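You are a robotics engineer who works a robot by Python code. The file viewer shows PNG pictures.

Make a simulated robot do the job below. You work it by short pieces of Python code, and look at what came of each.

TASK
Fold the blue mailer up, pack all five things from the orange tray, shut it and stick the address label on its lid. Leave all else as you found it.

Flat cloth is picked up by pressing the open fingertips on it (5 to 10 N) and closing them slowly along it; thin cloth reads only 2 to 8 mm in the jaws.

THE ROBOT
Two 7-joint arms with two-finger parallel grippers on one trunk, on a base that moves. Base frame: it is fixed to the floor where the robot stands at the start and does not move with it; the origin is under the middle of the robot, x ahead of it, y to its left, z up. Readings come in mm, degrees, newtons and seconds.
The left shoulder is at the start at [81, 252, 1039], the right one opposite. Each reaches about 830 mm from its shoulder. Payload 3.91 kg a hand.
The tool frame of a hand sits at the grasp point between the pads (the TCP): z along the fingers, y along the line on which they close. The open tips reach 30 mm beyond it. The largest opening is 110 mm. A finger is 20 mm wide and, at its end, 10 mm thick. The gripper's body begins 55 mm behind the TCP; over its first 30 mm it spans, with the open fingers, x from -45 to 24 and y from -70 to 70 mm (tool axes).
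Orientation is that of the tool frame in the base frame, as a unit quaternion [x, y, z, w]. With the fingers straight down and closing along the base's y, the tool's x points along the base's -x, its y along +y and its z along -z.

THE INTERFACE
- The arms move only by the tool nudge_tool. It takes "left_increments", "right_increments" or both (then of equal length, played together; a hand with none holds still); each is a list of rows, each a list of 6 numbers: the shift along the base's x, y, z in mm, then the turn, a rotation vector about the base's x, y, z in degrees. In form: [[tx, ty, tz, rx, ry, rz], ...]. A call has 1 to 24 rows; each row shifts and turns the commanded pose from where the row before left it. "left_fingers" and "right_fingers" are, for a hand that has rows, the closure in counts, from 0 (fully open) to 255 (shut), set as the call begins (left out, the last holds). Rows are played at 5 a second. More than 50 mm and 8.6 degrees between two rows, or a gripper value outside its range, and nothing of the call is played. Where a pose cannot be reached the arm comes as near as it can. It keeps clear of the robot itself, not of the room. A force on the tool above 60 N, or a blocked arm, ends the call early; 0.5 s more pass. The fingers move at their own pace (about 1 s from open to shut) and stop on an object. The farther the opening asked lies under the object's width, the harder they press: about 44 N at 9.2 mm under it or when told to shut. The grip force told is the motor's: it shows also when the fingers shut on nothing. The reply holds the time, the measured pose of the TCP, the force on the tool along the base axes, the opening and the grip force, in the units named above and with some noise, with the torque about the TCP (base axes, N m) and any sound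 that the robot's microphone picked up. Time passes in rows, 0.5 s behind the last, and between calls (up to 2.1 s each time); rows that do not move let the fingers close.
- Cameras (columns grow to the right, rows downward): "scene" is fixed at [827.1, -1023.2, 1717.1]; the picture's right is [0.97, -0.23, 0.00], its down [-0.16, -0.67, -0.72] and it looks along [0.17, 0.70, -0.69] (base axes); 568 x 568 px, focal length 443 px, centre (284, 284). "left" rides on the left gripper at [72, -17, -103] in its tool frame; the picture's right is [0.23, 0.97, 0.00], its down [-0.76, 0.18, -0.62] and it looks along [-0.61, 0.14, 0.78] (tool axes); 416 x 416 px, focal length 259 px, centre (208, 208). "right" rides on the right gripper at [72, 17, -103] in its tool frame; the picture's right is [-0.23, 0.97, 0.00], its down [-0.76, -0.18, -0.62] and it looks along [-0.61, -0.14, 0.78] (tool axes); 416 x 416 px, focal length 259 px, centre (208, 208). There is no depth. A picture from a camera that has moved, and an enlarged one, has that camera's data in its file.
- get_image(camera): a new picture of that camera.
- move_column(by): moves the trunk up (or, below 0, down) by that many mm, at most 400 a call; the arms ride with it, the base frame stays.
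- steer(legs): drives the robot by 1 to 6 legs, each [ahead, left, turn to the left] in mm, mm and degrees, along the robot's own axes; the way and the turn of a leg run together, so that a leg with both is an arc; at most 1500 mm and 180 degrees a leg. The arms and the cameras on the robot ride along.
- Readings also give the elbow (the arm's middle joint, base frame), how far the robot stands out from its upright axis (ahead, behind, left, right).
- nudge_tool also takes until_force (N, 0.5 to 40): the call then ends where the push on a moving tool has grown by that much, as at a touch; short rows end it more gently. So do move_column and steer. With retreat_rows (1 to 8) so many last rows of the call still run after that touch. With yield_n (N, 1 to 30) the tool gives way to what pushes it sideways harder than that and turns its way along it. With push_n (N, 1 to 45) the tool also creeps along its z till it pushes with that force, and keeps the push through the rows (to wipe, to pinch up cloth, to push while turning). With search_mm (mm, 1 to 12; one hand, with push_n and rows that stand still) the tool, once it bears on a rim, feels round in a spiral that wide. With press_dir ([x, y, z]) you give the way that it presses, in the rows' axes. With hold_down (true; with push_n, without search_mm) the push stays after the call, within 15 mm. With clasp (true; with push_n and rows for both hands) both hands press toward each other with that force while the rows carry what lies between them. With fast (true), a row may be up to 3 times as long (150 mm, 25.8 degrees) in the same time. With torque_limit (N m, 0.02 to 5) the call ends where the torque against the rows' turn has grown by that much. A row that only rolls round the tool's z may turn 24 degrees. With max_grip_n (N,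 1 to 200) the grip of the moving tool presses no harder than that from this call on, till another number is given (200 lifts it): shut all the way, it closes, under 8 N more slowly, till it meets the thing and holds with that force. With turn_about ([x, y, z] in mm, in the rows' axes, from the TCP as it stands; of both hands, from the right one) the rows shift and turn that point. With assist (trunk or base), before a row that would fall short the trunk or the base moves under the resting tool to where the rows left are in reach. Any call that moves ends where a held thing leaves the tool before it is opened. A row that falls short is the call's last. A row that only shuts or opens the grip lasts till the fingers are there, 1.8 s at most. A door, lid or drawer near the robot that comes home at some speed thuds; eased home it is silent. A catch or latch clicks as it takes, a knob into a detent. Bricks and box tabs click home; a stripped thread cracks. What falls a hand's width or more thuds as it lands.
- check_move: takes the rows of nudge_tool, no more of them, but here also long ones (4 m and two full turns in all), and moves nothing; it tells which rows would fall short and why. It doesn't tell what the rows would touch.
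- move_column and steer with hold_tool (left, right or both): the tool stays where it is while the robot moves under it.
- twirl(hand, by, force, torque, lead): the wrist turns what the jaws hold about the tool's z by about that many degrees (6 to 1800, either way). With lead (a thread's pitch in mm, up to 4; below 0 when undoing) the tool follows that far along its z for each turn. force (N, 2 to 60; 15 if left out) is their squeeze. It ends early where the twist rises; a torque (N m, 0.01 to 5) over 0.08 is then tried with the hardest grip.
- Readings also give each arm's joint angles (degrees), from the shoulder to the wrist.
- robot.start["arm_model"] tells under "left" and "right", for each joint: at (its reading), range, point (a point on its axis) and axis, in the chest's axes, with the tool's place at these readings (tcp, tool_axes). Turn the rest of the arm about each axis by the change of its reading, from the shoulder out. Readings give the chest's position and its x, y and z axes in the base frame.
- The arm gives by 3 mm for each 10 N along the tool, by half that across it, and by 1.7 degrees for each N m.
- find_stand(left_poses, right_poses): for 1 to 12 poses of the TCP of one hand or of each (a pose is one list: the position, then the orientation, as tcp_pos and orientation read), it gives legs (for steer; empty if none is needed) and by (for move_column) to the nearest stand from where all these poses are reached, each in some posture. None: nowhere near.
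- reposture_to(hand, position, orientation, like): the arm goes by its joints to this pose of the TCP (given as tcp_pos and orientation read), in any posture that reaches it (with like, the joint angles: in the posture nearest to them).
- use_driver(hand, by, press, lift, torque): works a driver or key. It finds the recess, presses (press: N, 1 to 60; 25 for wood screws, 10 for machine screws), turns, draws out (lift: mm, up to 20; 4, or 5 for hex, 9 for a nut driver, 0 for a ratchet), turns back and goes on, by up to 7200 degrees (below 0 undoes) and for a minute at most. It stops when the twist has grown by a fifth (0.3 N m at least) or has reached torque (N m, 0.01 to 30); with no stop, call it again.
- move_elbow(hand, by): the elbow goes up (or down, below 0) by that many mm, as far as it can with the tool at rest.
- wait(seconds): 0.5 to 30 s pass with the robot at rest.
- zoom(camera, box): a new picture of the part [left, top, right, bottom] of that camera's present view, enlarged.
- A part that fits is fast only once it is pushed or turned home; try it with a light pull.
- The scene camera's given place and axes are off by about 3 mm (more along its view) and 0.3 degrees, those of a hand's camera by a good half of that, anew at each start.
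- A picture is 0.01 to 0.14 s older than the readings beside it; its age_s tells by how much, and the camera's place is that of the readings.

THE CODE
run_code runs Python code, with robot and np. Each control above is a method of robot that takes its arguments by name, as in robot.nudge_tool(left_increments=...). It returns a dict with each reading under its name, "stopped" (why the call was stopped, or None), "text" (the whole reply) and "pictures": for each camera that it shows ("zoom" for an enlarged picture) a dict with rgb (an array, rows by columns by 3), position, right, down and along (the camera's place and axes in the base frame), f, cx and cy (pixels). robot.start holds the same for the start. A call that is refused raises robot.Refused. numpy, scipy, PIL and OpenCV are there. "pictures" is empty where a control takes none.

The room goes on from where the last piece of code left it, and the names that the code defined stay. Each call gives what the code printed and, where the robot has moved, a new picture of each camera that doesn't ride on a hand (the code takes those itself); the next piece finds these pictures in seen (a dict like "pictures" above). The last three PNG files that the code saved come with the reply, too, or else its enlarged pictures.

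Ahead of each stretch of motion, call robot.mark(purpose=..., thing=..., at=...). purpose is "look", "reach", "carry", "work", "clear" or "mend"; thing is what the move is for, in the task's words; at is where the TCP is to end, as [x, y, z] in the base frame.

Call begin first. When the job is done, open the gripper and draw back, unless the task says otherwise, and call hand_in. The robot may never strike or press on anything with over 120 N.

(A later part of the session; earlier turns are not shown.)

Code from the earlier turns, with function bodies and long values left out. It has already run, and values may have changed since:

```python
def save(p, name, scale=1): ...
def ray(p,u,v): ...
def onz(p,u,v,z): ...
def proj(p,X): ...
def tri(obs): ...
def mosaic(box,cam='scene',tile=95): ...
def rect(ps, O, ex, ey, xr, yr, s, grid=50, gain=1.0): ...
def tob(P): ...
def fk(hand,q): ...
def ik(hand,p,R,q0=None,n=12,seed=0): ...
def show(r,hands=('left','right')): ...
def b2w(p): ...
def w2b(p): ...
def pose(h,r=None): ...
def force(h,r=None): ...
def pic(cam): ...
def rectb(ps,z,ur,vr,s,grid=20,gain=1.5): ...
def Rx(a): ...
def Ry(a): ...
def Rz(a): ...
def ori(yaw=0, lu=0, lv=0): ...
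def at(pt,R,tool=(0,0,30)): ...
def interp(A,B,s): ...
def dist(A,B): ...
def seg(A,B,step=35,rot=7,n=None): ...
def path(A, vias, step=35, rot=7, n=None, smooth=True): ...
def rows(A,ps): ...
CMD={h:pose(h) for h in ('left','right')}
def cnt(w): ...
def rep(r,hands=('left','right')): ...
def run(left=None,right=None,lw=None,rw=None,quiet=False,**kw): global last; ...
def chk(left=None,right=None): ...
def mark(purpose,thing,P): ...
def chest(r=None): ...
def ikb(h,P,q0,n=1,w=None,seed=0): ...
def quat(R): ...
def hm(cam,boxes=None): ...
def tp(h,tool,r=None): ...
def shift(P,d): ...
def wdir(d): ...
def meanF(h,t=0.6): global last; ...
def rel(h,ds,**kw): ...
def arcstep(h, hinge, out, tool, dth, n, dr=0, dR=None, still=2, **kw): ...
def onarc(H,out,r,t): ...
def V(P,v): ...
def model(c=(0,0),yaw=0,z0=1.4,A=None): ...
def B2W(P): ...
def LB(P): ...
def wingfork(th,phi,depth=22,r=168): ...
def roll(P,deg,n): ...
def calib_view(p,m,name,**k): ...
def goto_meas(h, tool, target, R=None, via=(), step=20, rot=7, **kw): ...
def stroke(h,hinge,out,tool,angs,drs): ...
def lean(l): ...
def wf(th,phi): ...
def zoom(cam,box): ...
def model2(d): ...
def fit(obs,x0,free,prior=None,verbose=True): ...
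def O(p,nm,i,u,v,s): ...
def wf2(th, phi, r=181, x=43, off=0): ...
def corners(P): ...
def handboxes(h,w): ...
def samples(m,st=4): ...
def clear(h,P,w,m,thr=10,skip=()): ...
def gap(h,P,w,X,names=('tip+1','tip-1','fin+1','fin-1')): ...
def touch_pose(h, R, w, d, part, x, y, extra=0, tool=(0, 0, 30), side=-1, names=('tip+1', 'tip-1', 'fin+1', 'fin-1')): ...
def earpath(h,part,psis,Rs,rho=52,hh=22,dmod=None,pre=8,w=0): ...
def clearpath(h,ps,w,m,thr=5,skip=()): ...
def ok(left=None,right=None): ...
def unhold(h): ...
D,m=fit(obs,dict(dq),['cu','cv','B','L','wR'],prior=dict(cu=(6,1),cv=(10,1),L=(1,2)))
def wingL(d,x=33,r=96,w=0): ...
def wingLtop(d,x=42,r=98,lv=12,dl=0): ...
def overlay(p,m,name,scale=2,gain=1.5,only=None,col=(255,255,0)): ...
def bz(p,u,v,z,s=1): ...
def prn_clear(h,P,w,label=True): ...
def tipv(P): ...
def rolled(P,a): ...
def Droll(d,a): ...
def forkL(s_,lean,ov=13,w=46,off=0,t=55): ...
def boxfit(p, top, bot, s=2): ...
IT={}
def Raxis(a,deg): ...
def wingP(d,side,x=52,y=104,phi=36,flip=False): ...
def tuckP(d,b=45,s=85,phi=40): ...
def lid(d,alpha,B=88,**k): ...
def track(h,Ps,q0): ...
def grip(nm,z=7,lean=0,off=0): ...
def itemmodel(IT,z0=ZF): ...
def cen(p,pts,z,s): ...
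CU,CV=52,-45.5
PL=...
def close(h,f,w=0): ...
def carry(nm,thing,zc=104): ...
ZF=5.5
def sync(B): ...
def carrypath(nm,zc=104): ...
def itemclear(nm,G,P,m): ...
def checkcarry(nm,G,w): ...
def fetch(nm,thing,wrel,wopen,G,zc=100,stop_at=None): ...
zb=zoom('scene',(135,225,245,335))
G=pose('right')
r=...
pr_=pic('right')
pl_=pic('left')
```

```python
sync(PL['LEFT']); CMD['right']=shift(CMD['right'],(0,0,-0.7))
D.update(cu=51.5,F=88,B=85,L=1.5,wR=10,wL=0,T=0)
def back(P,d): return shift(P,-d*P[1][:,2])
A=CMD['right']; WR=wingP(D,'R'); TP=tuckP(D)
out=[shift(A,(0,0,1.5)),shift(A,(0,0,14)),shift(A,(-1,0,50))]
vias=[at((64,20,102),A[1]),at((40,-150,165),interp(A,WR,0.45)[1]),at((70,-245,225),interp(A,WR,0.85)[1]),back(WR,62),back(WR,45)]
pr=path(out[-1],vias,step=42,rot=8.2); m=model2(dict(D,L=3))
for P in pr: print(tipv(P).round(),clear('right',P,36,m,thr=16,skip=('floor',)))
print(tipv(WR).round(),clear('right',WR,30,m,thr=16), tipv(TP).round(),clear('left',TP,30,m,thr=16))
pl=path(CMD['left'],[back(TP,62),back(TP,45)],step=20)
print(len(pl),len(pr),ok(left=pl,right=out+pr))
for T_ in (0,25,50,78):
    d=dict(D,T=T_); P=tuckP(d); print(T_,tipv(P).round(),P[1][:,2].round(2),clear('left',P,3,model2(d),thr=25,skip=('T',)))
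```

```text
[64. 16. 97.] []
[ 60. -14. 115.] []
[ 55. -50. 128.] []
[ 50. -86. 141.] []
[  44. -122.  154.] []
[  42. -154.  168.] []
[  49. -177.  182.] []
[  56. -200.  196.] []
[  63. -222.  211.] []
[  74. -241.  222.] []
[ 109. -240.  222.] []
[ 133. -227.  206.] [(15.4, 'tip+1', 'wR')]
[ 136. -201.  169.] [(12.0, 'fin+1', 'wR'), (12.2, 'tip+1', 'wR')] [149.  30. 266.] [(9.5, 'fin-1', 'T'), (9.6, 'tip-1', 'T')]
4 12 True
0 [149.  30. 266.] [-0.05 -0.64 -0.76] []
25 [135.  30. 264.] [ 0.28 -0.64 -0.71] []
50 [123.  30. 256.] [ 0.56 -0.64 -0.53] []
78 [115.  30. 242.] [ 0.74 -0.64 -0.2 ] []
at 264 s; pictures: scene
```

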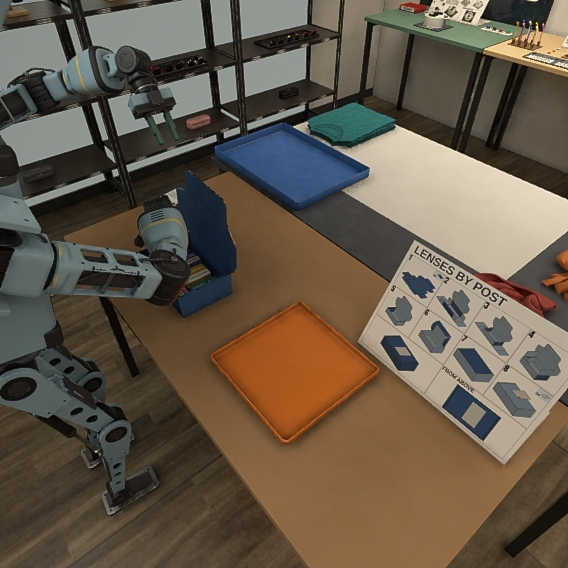

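```python
vias=[at((64,20,102),A[1]),at((42,-150,168),interp(A,WR,0.45)[1]),at((80,-240,238),interp(A,WR,0.88)[1]),back(WR,80),back(WR,52)]
pr=path(out[-1],vias,step=42,rot=8.2)
fine=[Q for a,b in zip([out[-1]]+pr[:-1],pr) for Q in seg(a,b,8,3)]
bad=[(tipv(P).round(),c) for P in fine[6:] for c in clear('right',P,36,m,thr=12,skip=('floor',))]; print(bad)
pl=[CMD['left']]*(len(pr)-5)+path(CMD['left'],[back(TP,70),back(TP,50)],n=4)
if not bad and ok(left=pl,right=out+pr):
    mark('clear','mailer',vias[0])
    r=run(right=out+pr[:1],rw=50.5,quiet=True)
    mark('reach','wing and tuck flap of the lid',WR)
    r=run(left=pl,right=pr[1:],rw=32,lw=30)
    pr_=pic('right'); overlay(pr_,model2(D),'r.png',2,1.8,only=('L','T','w'))
    pl_=pic('left'); overlay(pl_,model2(D),'l.png',2,1.6,only=('L','T','w'))
    zb=zoom('scene',(125,160,275,325)); overlay(zb,model2(D),'s.png',1.8,2.0,only=('L','T','w','F'))
```

```text
[]
t=268.3 stopped=None
  left tip [153.6  62.6 303.3] err [ 1.6  0.5 -1.1] 0.9 F [ 0.6 -0.1  0.2] M [ 0.01 -0.02  0.02] w 29.9 g 0.1 q [90, 34, -72, 84, 109, -73, -41]
  right tip [ 135.2 -231.6  210.9] err [ 2.3 -0.4 -0.7] 0.2 F [-0.1 -0.3  0.1] M [-0.    0.01 -0.05] w 32.2 g 0.1 q [69, 52, -56, 91, 100, -77, -48]
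  > left joints allow a turn about the tool's z of: [130.0, -240.0]
  > right joints allow a turn about the tool's z of: [220.0, -120.0]
  > stops so far: 1, the hardest at 63 N
at 268 s; pictures: scene, r.png, l.png, s.png
```

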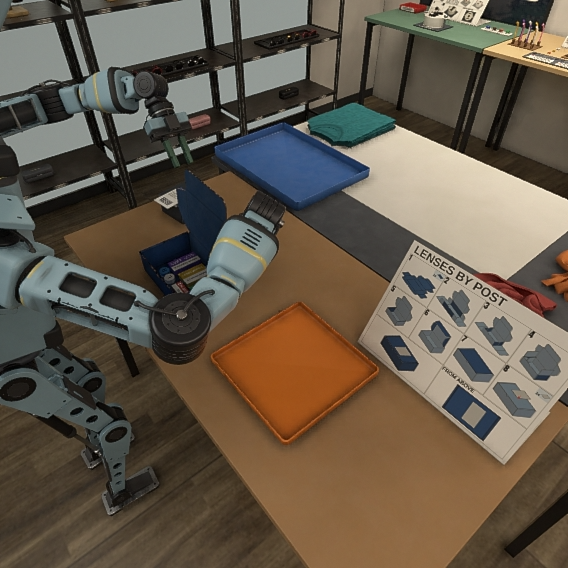

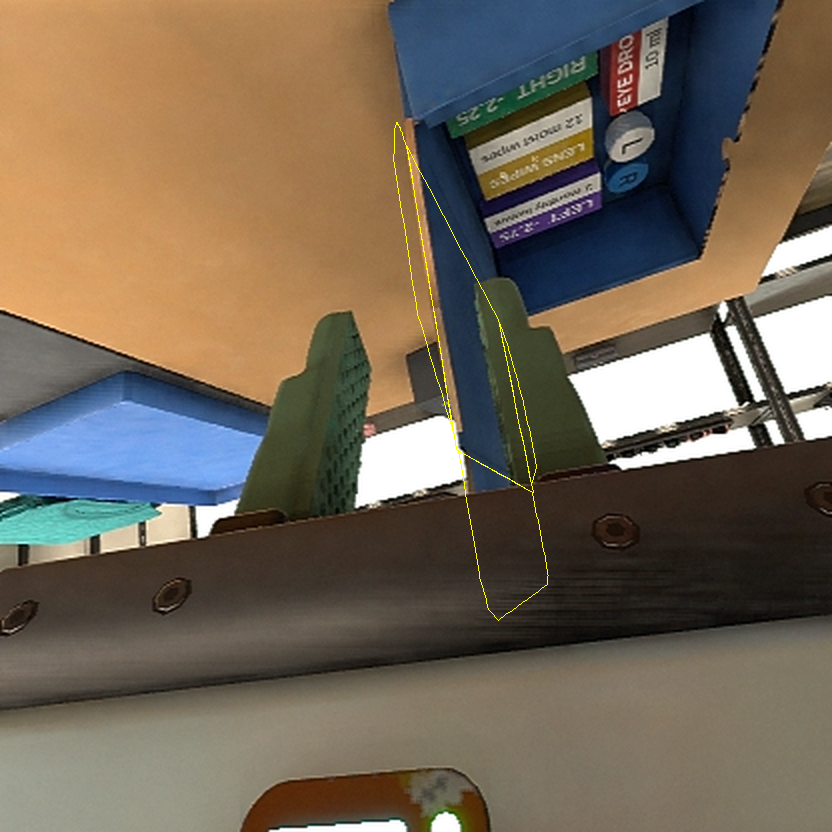

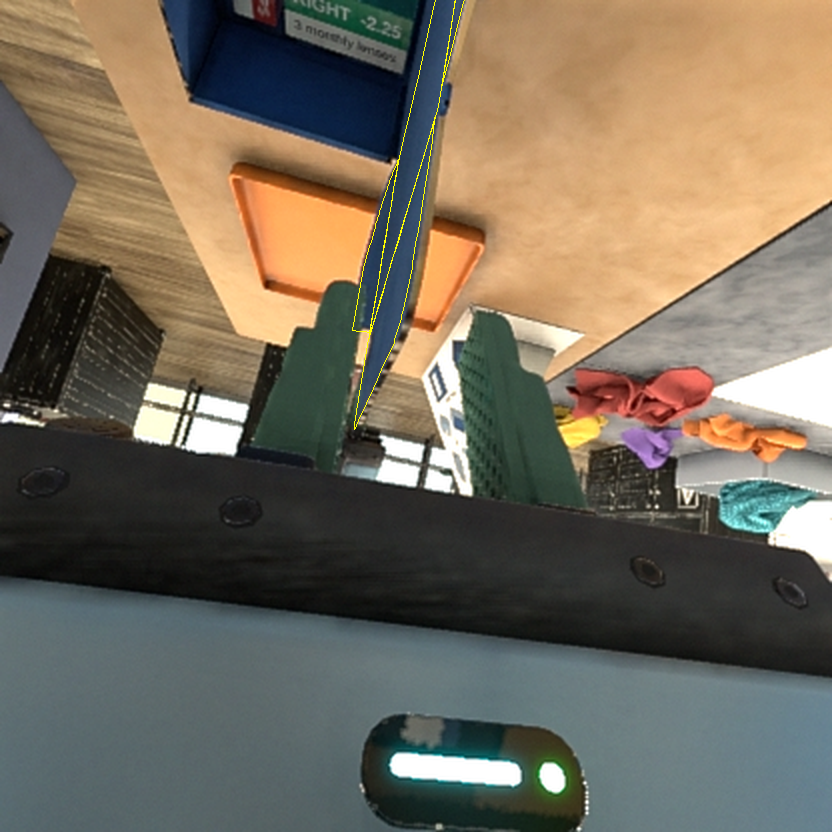

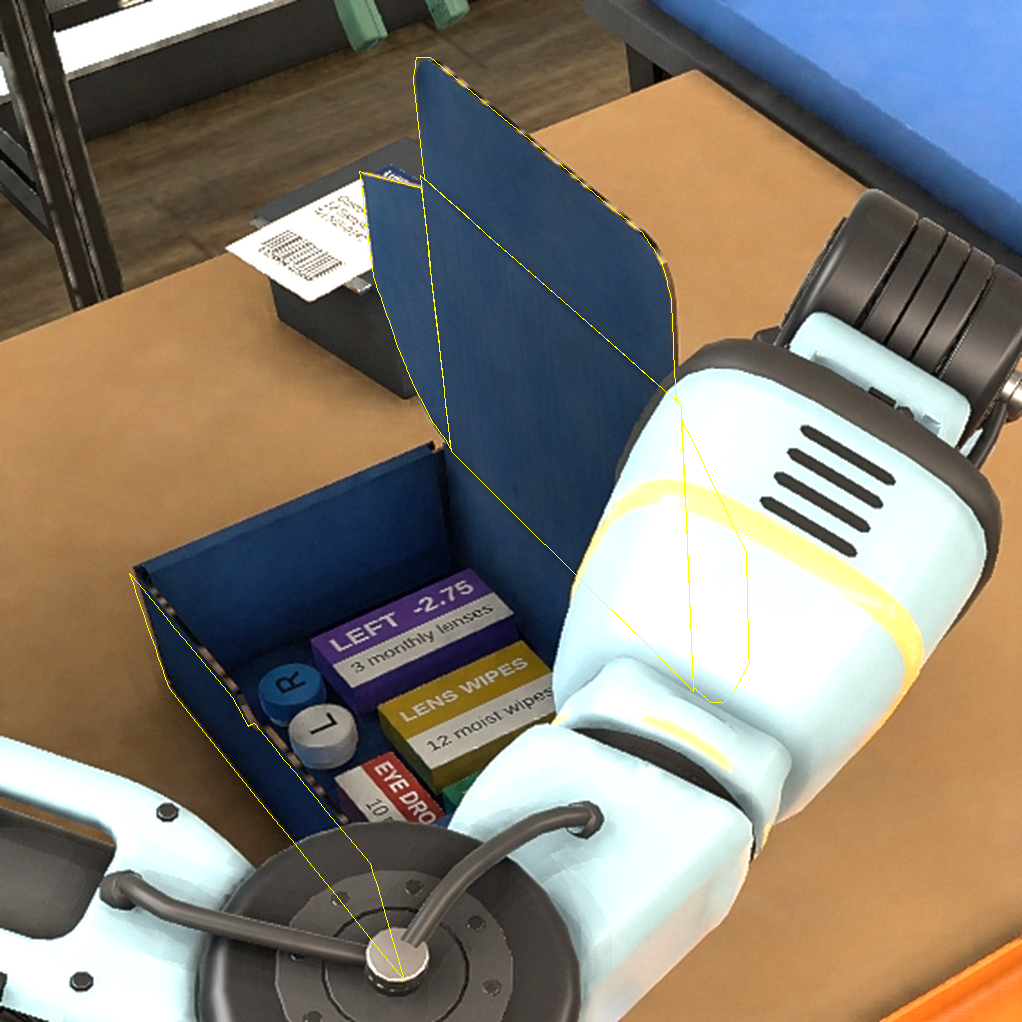

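```python
WR=shift(wingP(D,'R'),(-2,0,0)); TP=shift(tuckP(D),(-1,0,0))
r=run(left=path(CMD['left'],[TP],n=3),right=path(CMD['right'],[WR],n=3),quiet=True)
r=run(left=[TP],right=[WR],lw=0,rw=0,max_grip_n=30)
pr_=pic('right'); overlay(pr_,model2(D),'r.png',2,1.8,only=('L','T','w'))
pl_=pic('left'); overlay(pl_,model2(D),'l.png',2,1.6,only=('L','T','w'))
```

```text
t=271.4 stopped=None
  left tip [150.7  30.2 265.6] err [ 2.3  0.3 -0.6] 0.6 F [-1.5  1.  -0.7] M [-0.03  0.18 -0.37] w 2.2 g 28.0 q [88, 30, -76, 84, 107, -68, -41]
  right tip [ 134.2 -202.7  170.7] err [ 0.4 -1.9  1.3] 0.4 F [ 1.3 -1.5  0.1] M [ 0.08  0.08 -0.15] w 2.1 g 26.6 q [65, 48, -58, 91, 96, -72, -47]
  > left_mean force: [-0.84, -0.03, -0.01]
  > right_mean force: [0.9, -0.22, 0.11]
  > left joints allow a turn about the tool's z of: [130.0, -240.0]
  > right joints allow a turn about the tool's z of: [220.0, -120.0]
  > stops so far: 1, the hardest at 63 N
at 271 s; pictures: scene, r.png, l.png
```

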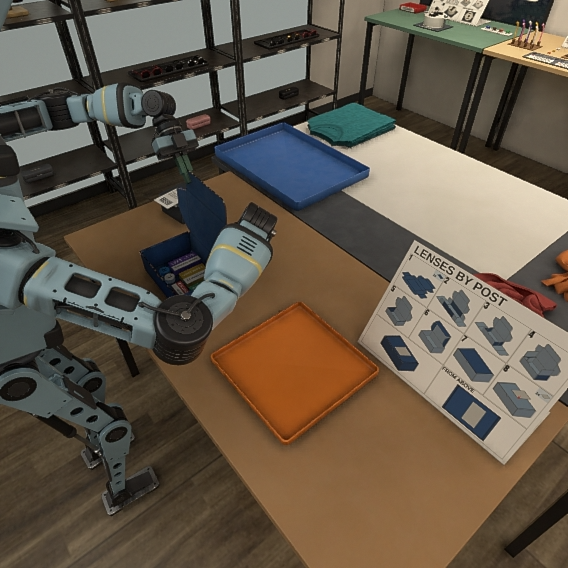

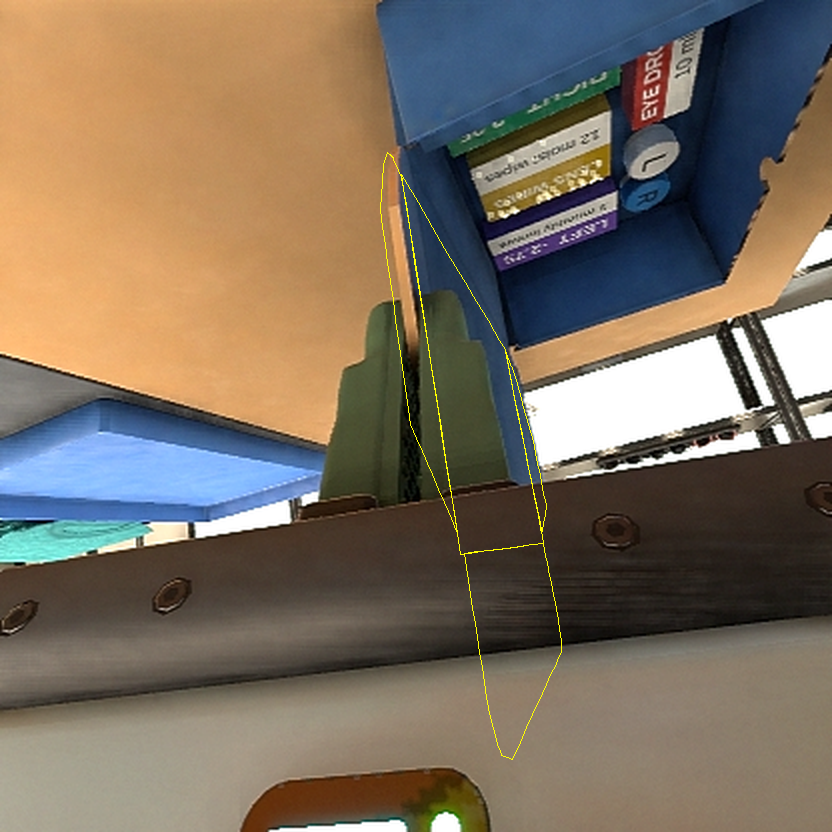

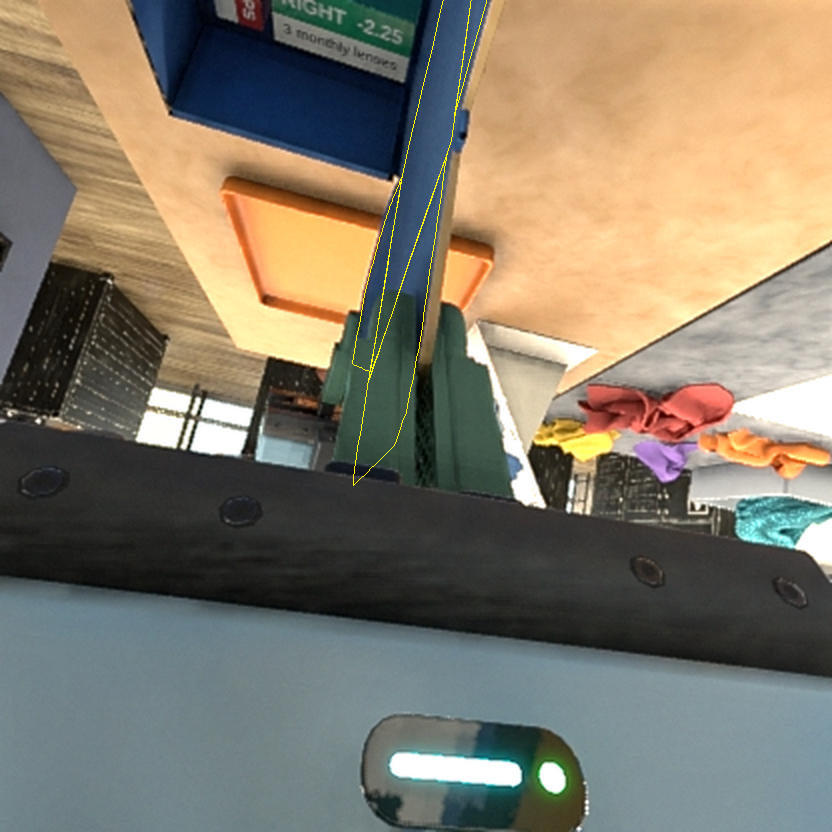

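```python
pl=[shift(tuckP(dict(D,T=T_)),(-1,0,0)) for T_ in np.linspace(0,72,11)[1:]]
if ok(left=pl):
    mark('work','tuck flap of the lid',pl[-1])
    r=run(left=pl,until_force=22); rep(r,('right',))
    d=dict(D,T=72)
    pl_=pic('left'); overlay(pl_,model2(d),'l.png',2,1.6,only=('L','T','w'))
    zb=zoom('scene',(110,130,280,300)); overlay(zb,model2(d),'s.png',1.8,2.0,only=('L','T','w','F'))
```

```text
t=274.7 stopped=None
  left tip [117.5  30.7 244.8] err [ 2.7  0.9 -0.3] 0.3 F [-1.3  1.2 -0.4] M [ 0.14  0.33 -0.34] w 2.2 g 27.5 q [61, 45, -75, 124, 3, -38, -14]
  > left joints allow a turn about the tool's z of: [230.0, -210.0]
  > stops so far: 1, the hardest at 63 N
t=274.7 stopped=None
  right tip [ 134.9 -202.7  171.1] err [ 0.9 -1.8  1.7] 0.5 F [ 1.6 -1.5  0.2] M [-0.   -0.17 -0.14] w 2.1 g 26.7 q [66, 48, -58, 91, 96, -72, -47]
  > left joints allow a turn about the tool's z of: [230.0, -210.0]
  > stops so far: 1, the hardest at 63 N
at 275 s; pictures: scene, l.png, s.png
```

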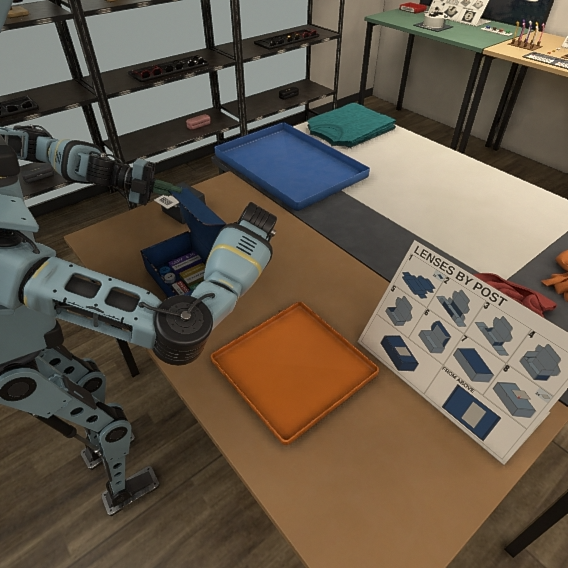

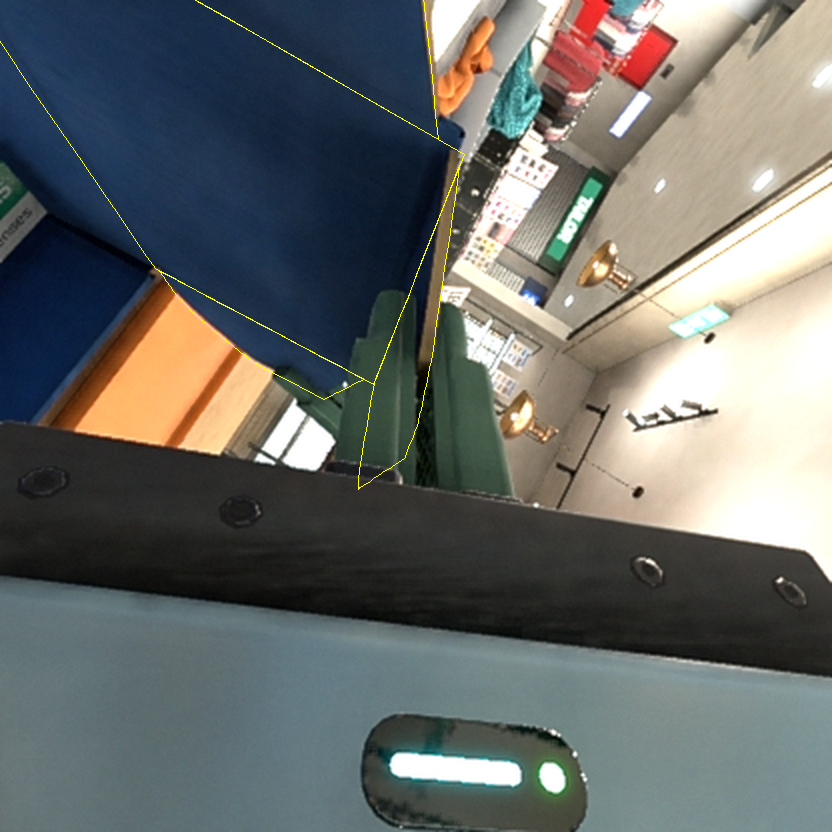

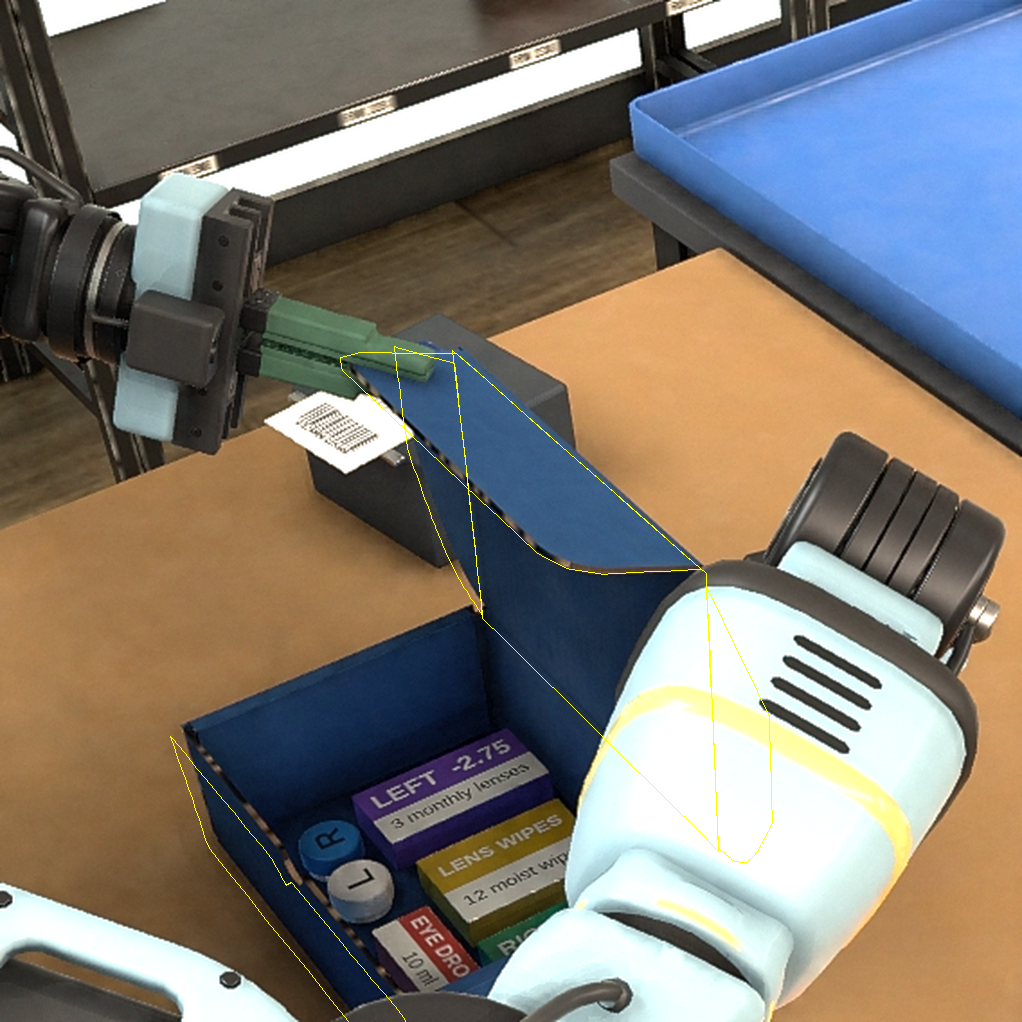

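```python
D.update(T=41,cu=53,B=86,L=1)
WL=wingP(D,'L')
p1=[shift(tuckP(dict(D,T=T_)),(-1,0,0)) for T_ in (65,57,49)]
vias=[back(tuckP(dict(D,T=41)),18),back(tuckP(dict(D,T=36)),58),interp(back(tuckP(dict(D,T=20)),85),back(WL,95),0.6),back(WL,75),back(WL,52)]
p2_=path(p1[-1],vias,step=34,rot=8); m=model2(D)
fine=[Q for a,b in zip([p1[-1]]+p2_[:-1],p2_) for Q in seg(a,b,8,3)]
for P in fine:
    c=clear('left',P,30,m,thr=8)
    if c: print(tipv(P).round(),c)
print([tipv(P).round().tolist() for P in p2_]); print(ok(left=p1+p2_))
```

```text
[[116.0, 42.0, 271.0], [107.0, 63.0, 292.0], [111.0, 83.0, 293.0], [120.0, 101.0, 287.0], [128.0, 119.0, 282.0], [136.0, 137.0, 270.0], [143.0, 149.0, 241.0], [145.0, 141.0, 211.0]]
True
at 275 s; pictures: scene
```

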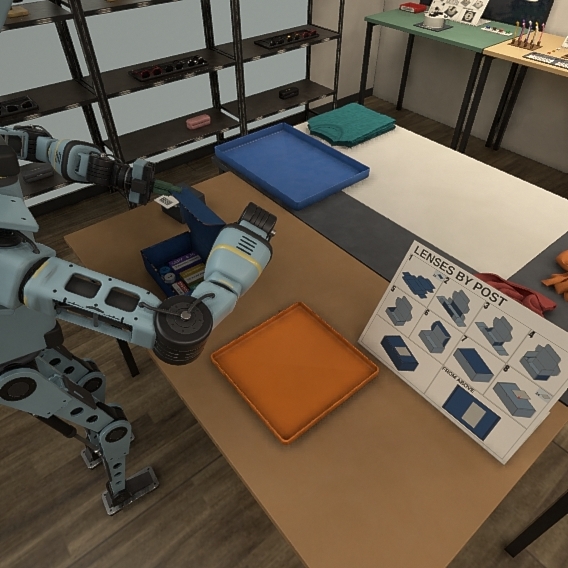

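```python
mark('reach','left wing of the lid',WL)
r=run(left=p1+p2_,lw=30); rep(r,('right',))
pl_=pic('left'); overlay(pl_,model2(D),'l.png',2,1.6,only=('L','T','w','sL','F'))
pr_=pic('right'); overlay(pr_,model2(D),'r.png',2,1.8,only=('L','T','w','sR','F'))
zb=zoom('scene',(110,130,280,300)); overlay(zb,model2(D),'s.png',1.8,2.0,only=('L','T','w','F','sL'))
```

```text
t=277.4 stopped=None
  left tip [145.8 139.8 212.7] err [ 0.5 -1.5  1.8] 1.0 F [-0.8  0.4 -0.1] M [ 0.   -0.01 -0.02] w 30.1 g 0.0 q [87, 43, -82, 86, 110, -67, -52]
  > left joints allow a turn about the tool's z of: [120.0, -250.0]
  > stops so far: 1, the hardest at 63 N
t=277.4 stopped=None
  right tip [ 134.1 -202.5  170.7] err [ 0.5 -1.5  1.4] 0.3 F [-0.6 -0.2  0.1] M [ 0.02 -0.02 -0.04] w 2.1 g 26.5 q [66, 48, -58, 90, 96, -72, -47]
  > left joints allow a turn about the tool's z of: [120.0, -250.0]
  > stops so far: 1, the hardest at 63 N
at 277 s; pictures: scene, l.png, r.png, s.png
```

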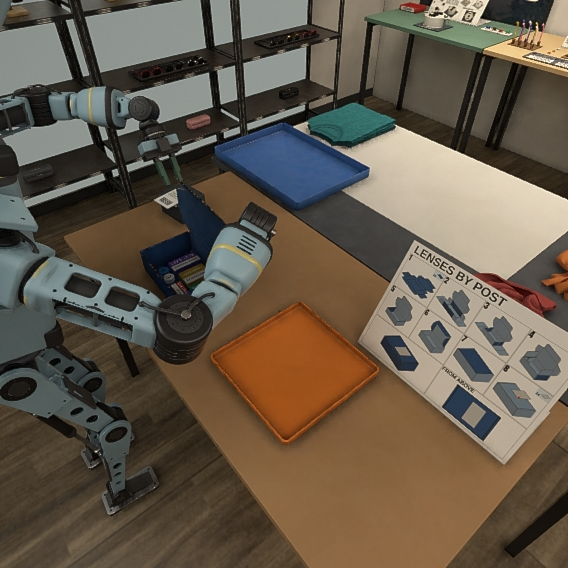

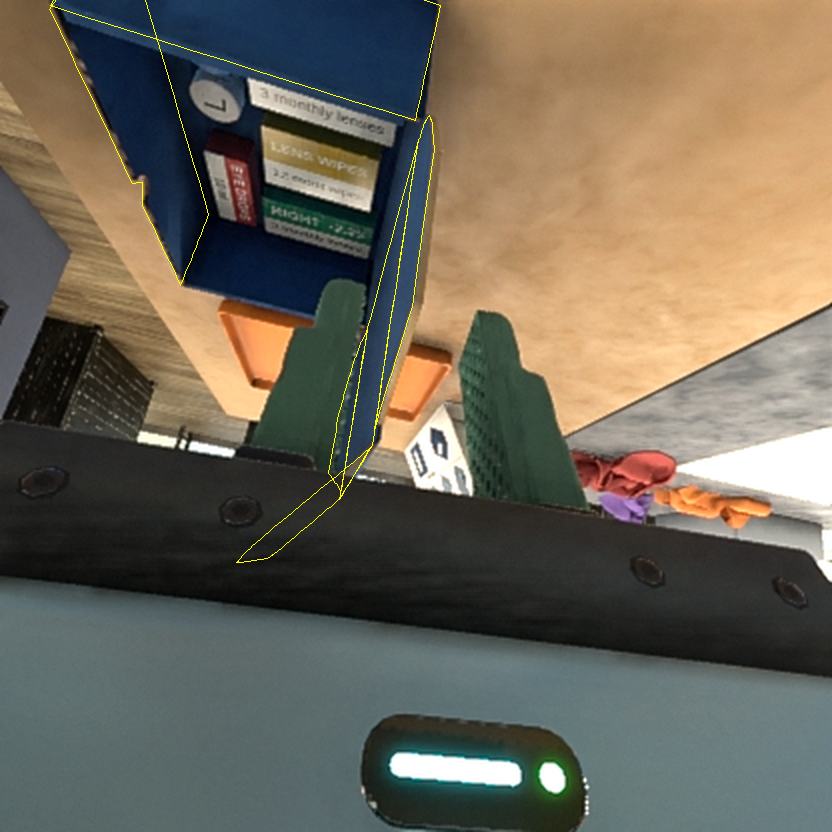

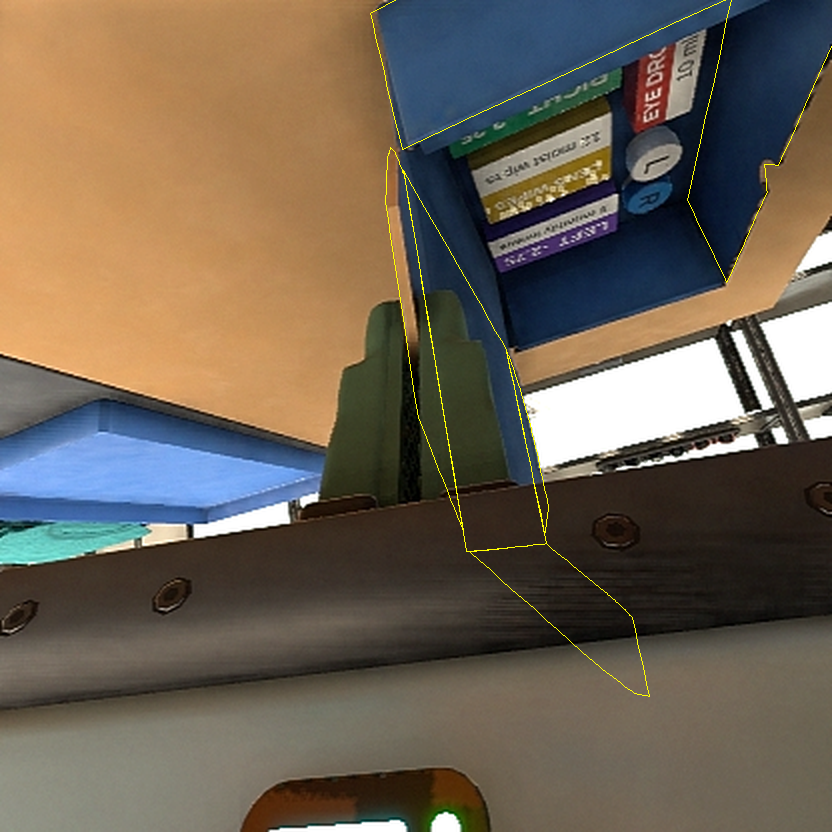

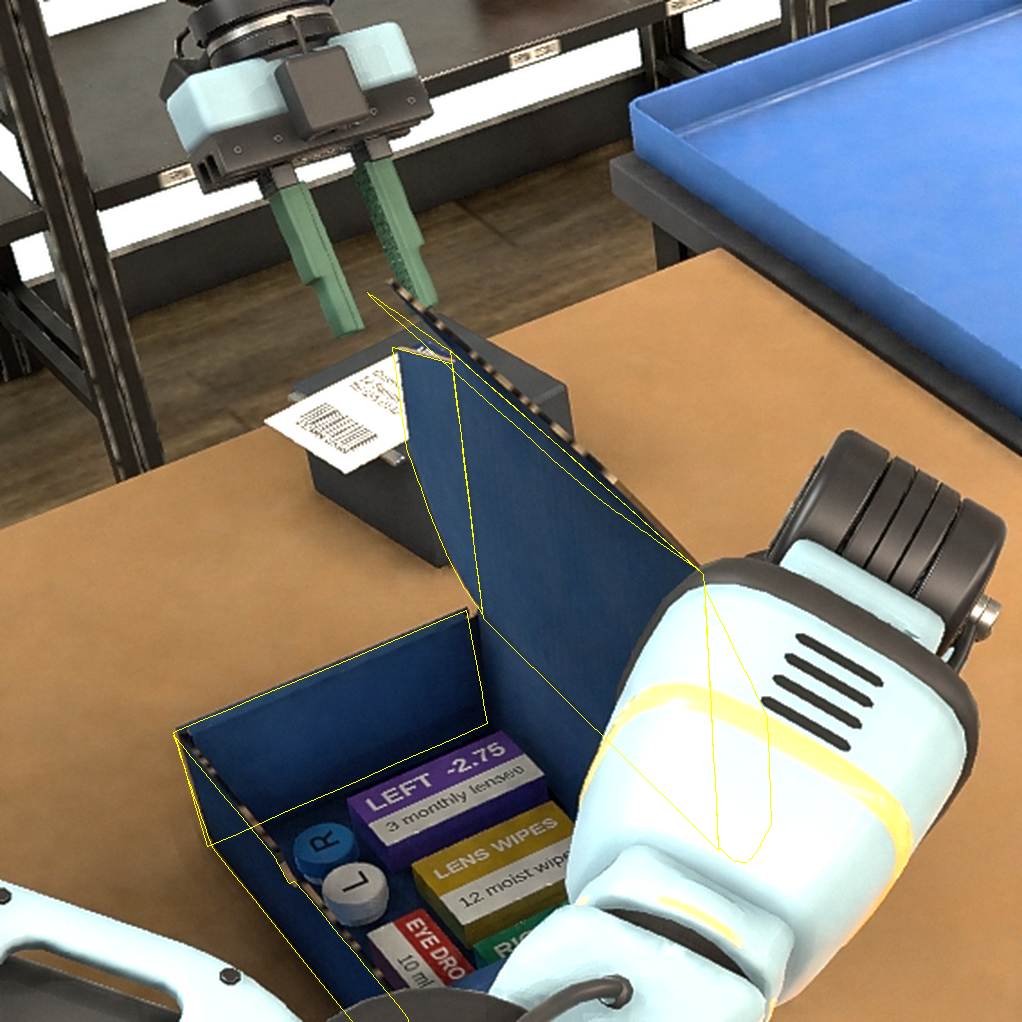

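```python
D.update(T=31)
WL=wingP(D,'L')
r=run(left=path(CMD['left'],[WL],n=3),quiet=True)
r=run(left=[WL],lw=0,max_grip_n=30); rep(r,('right',))
oR=CMD['right'][0]-wingP(D,'R')[0]; print(oR, dist(CMD['right'],wingP(D,'R')))
N=12; f_=np.linspace(0,1,N+1)[1:]
WA=95
fl=[wingP(dict(D,wL=WA*f),'L') for f in f_]; frr=[shift(wingP(dict(D,wR=10+(WA-10)*f),'R'),oR*(1-f)) for f in f_]
als=np.linspace(93,42,9)[1:]
dl=[wingP(lid(dict(D,wL=WA),a,B=86),'L') for a in als]; dr=[wingP(lid(dict(D,wR=WA),a,B=86),'R') for a in als]
for nm,h,Ps,ds in (('L','left',fl+dl,[dict(D,wL=WA*f) for f in f_]+[lid(dict(D,wL=WA),a,B=86) for a in als]),('R','right',frr+dr,[dict(D,wR=10+(WA-10)*f) for f in f_]+[lid(dict(D,wR=WA),a,B=86) for a in als])):
    for P,d in zip(Ps,ds):
        c=clear(h,P,3,model2(dict(d,T=33)),thr=22,skip=('w'+nm,))
        if c: print(nm,tipv(P).round(),c)
print(ok(left=fl+dl,right=frr+dr))
```

```text
t=279.6 stopped=None
  left tip [143.5 111.2 169.1] err [0.5 0.5 0.2] 0.8 F [-1.4  1.3  0.1] M [-0.03  0.29 -0.01] w 2.2 g 41.4 q [83, 39, -83, 85, 107, -62, -51]
  > left_mean force: [-0.09, 0.2, 0.17]
  > right_mean force: [-0.11, -0.17, 0.06]
  > left joints allow a turn about the tool's z of: [120.0, -250.0]
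  > stops so far: 1, the hardest at 63 N
t=279.6 stopped=None
  right tip [ 134.3 -202.4  170.7] err [ 0.5 -1.4  1.4] 0.3 F [ 0.  -0.9 -0.1] M [ 0.11 -0.22 -0.01] w 2.1 g 27.4 q [65, 48, -58, 91, 96, -72, -47]
  > left_mean force: [-0.09, 0.2, 0.17]
  > right_mean force: [-0.11, -0.17, 0.06]
  > left joints allow a turn about the tool's z of: [120.0, -250.0]
  > stops so far: 1, the hardest at 63 N
[-1.16059270e+00 -5.68434189e-14 -6.95159178e-02] (np.float64(1.1626727313230165), np.float64(0.5000000000000011))
L [ 41.  64. 107.] [(16.7, 'tip+1', 'tL'), (16.8, 'tip+1', 'iL'), (16.8, 'tip+1', 'sL'), (18.5, 'fin+1', 'sL'), (18.5, 'fin+1', 'tL'), (18.9, 'fin+1', 'iL')]
R [  41. -155.  107.] [(16.7, 'tip-1', 'tR'), (16.8, 'tip-1', 'iR'), (16.8, 'tip-1', 'sR'), (18.5, 'fin-1', 'sR'), (18.5, 'fin-1', 'tR'), (18.9, 'fin-1', 'iR')]
True
at 280 s; pictures: scene
```

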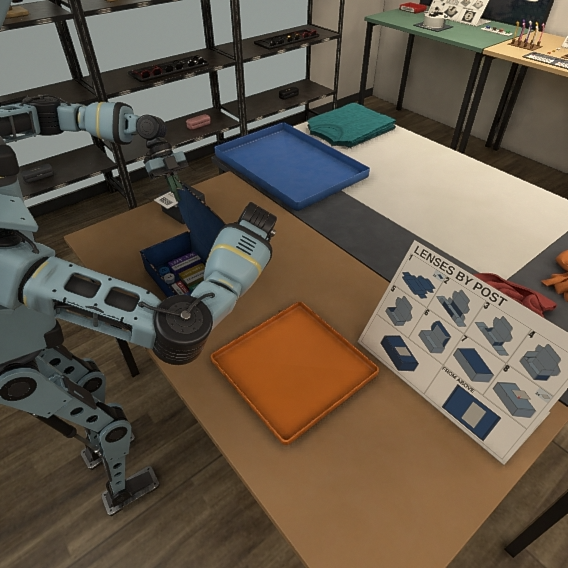

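```python
mark('work','wings of the lid',fl[-1])
r=run(left=fl,right=frr,until_force=20)
d=dict(D,wL=WA,wR=WA)
pl_=pic('left'); overlay(pl_,model2(d),'l.png',2,1.8,only=('L','w','tL','B'))
pr_=pic('right'); overlay(pr_,model2(d),'r.png',2,1.8,only=('L','w','tR','B'))
zb=zoom('scene',(110,130,280,300)); overlay(zb,model2(d),'s.png',1.8,2.0,only=('L','T','w','F','sL'))
```

```text
t=284.1 stopped=None
  left tip [ 99.6  63.4 171.9] err [ 0.  -0.5  0.7] 0.6 F [ 0.9 -0.6  3.3] M [-0.25  0.05 -0.15] w 2.5 g 27.4 q [81, 24, -88, 114, 40, -95, 93]
  right tip [ 100.6 -153.7  172.7] err [0.8 0.9 1.4] 0.4 F [-0.6  1.8 -1.5] M [ 0.08 -0.04  0.14] w 2.2 g 26.7 q [60, 36, -64, 122, 30, -98, 73]
  > left joints allow a turn about the tool's z of: [300.0, -140.0]
  > right joints allow a turn about the tool's z of: [160.0, -300.0]
  > stops so far: 1, the hardest at 63 N
at 284 s; pictures: scene, l.png, r.png, s.png
```

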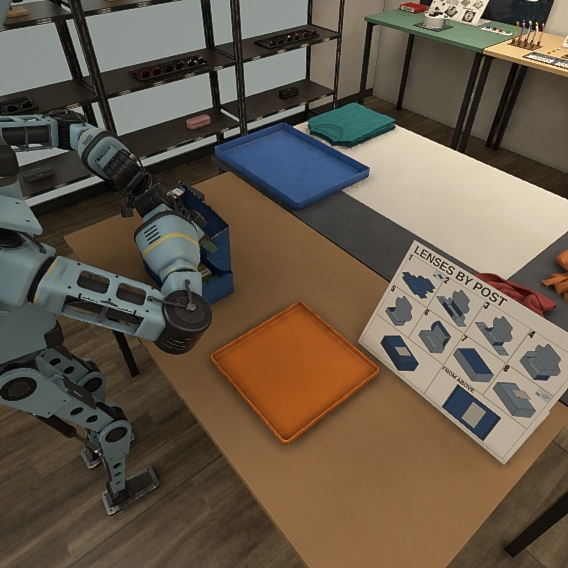

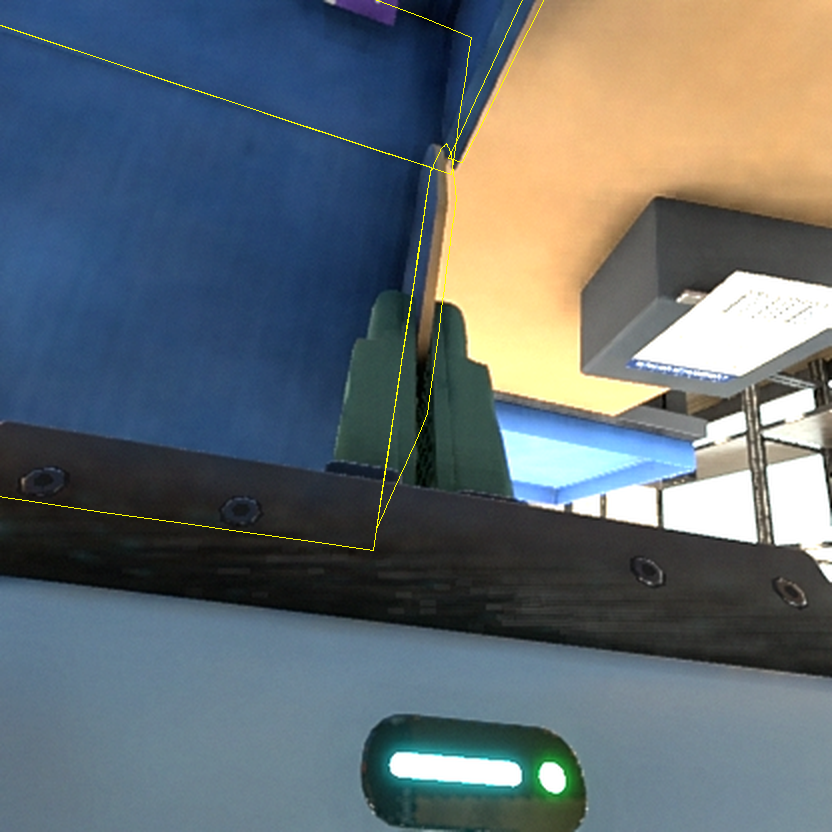

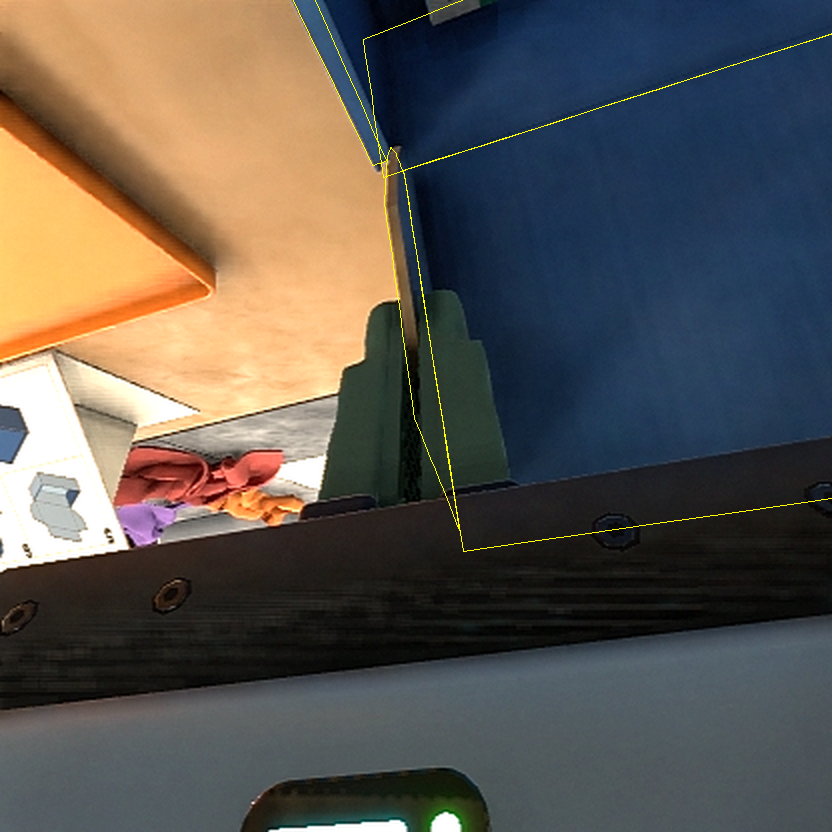

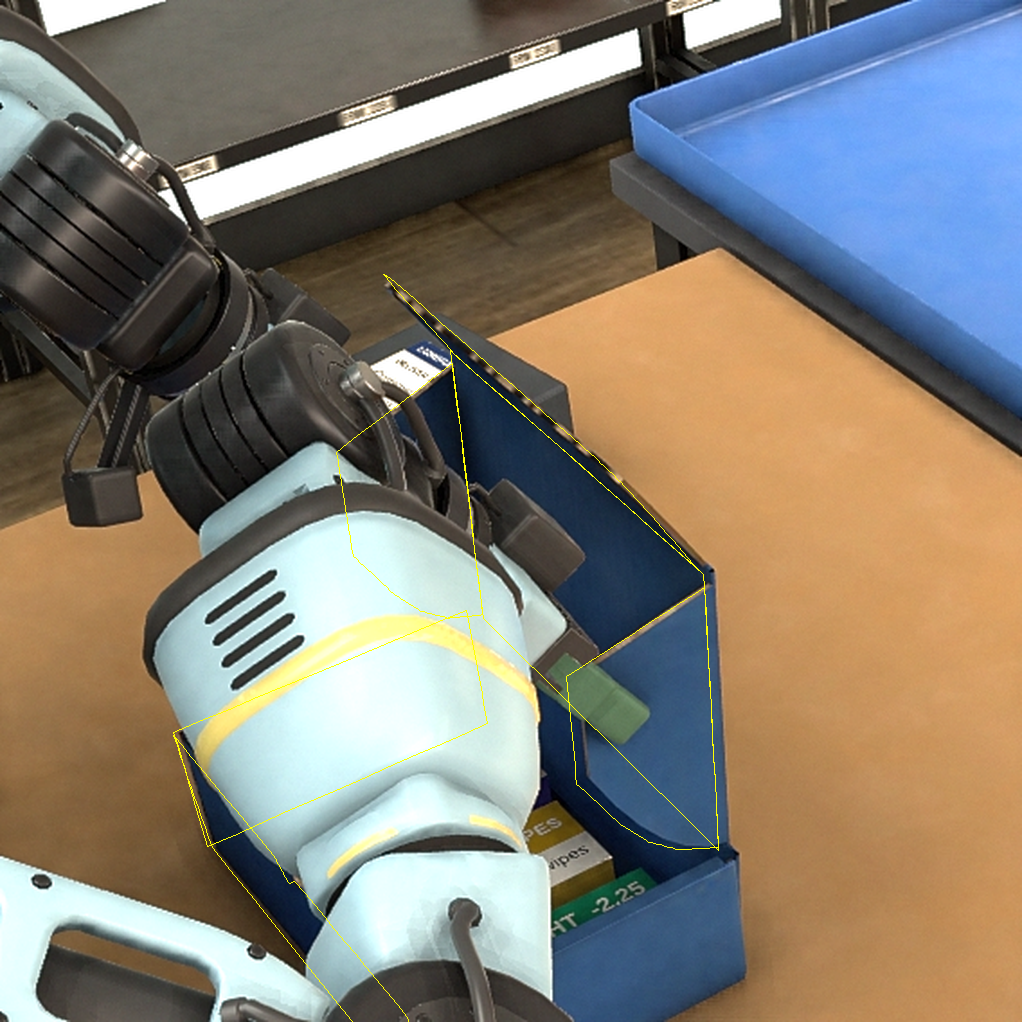

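```python
mark('work','lid of the mailer',dl[-1])
dl=[shift(P,(0.5,0,-0.3)) for P in dl]; dr=[shift(P,(0.5,0,-0.8)) for P in dr]
r=run(left=dl,right=dr,until_force=16)
d=lid(dict(D,wL=WA,wR=WA),42,B=86)
pl_=pic('left'); overlay(pl_,model2(d),'l.png',2,1.8,only=('L','w','tL','F'))
pr_=pic('right'); overlay(pr_,model2(d),'r.png',2,1.8,only=('L','w','tR','F'))
zb=zoom('scene',(120,190,250,320)); overlay(zb,model2(d),'s.png',1.8,2.0,only=('L','T','w','F','sR'))
```

```text
t=289.2 stopped=None
  left tip [ 43.6  63.1 107.9] err [ 2.3 -0.8  1.5] 0.6 F [ 0.5 -1.9  6.4] M [ 0.03 -0.11 -0.37] w 2.5 g 27.3 q [63, 17, -118, 110, -34, -110, 116]
  right tip [  44.1 -154.6  108.3] err [ 2.9 -0.   2.2] 0.5 F [ 0.5  1.5 -0.7] M [-0.09 -0.31  0.07] w 2.1 g 27.5 q [39, 39, -92, 117, -55, -87, 104]
  > left joints allow a turn about the tool's z of: [290.0, -80.0]
  > right joints allow a turn about the tool's z of: [80.0, -310.0]
  > stops so far: 1, the hardest at 63 N
at 289 s; pictures: scene, l.png, r.png, s.png
```

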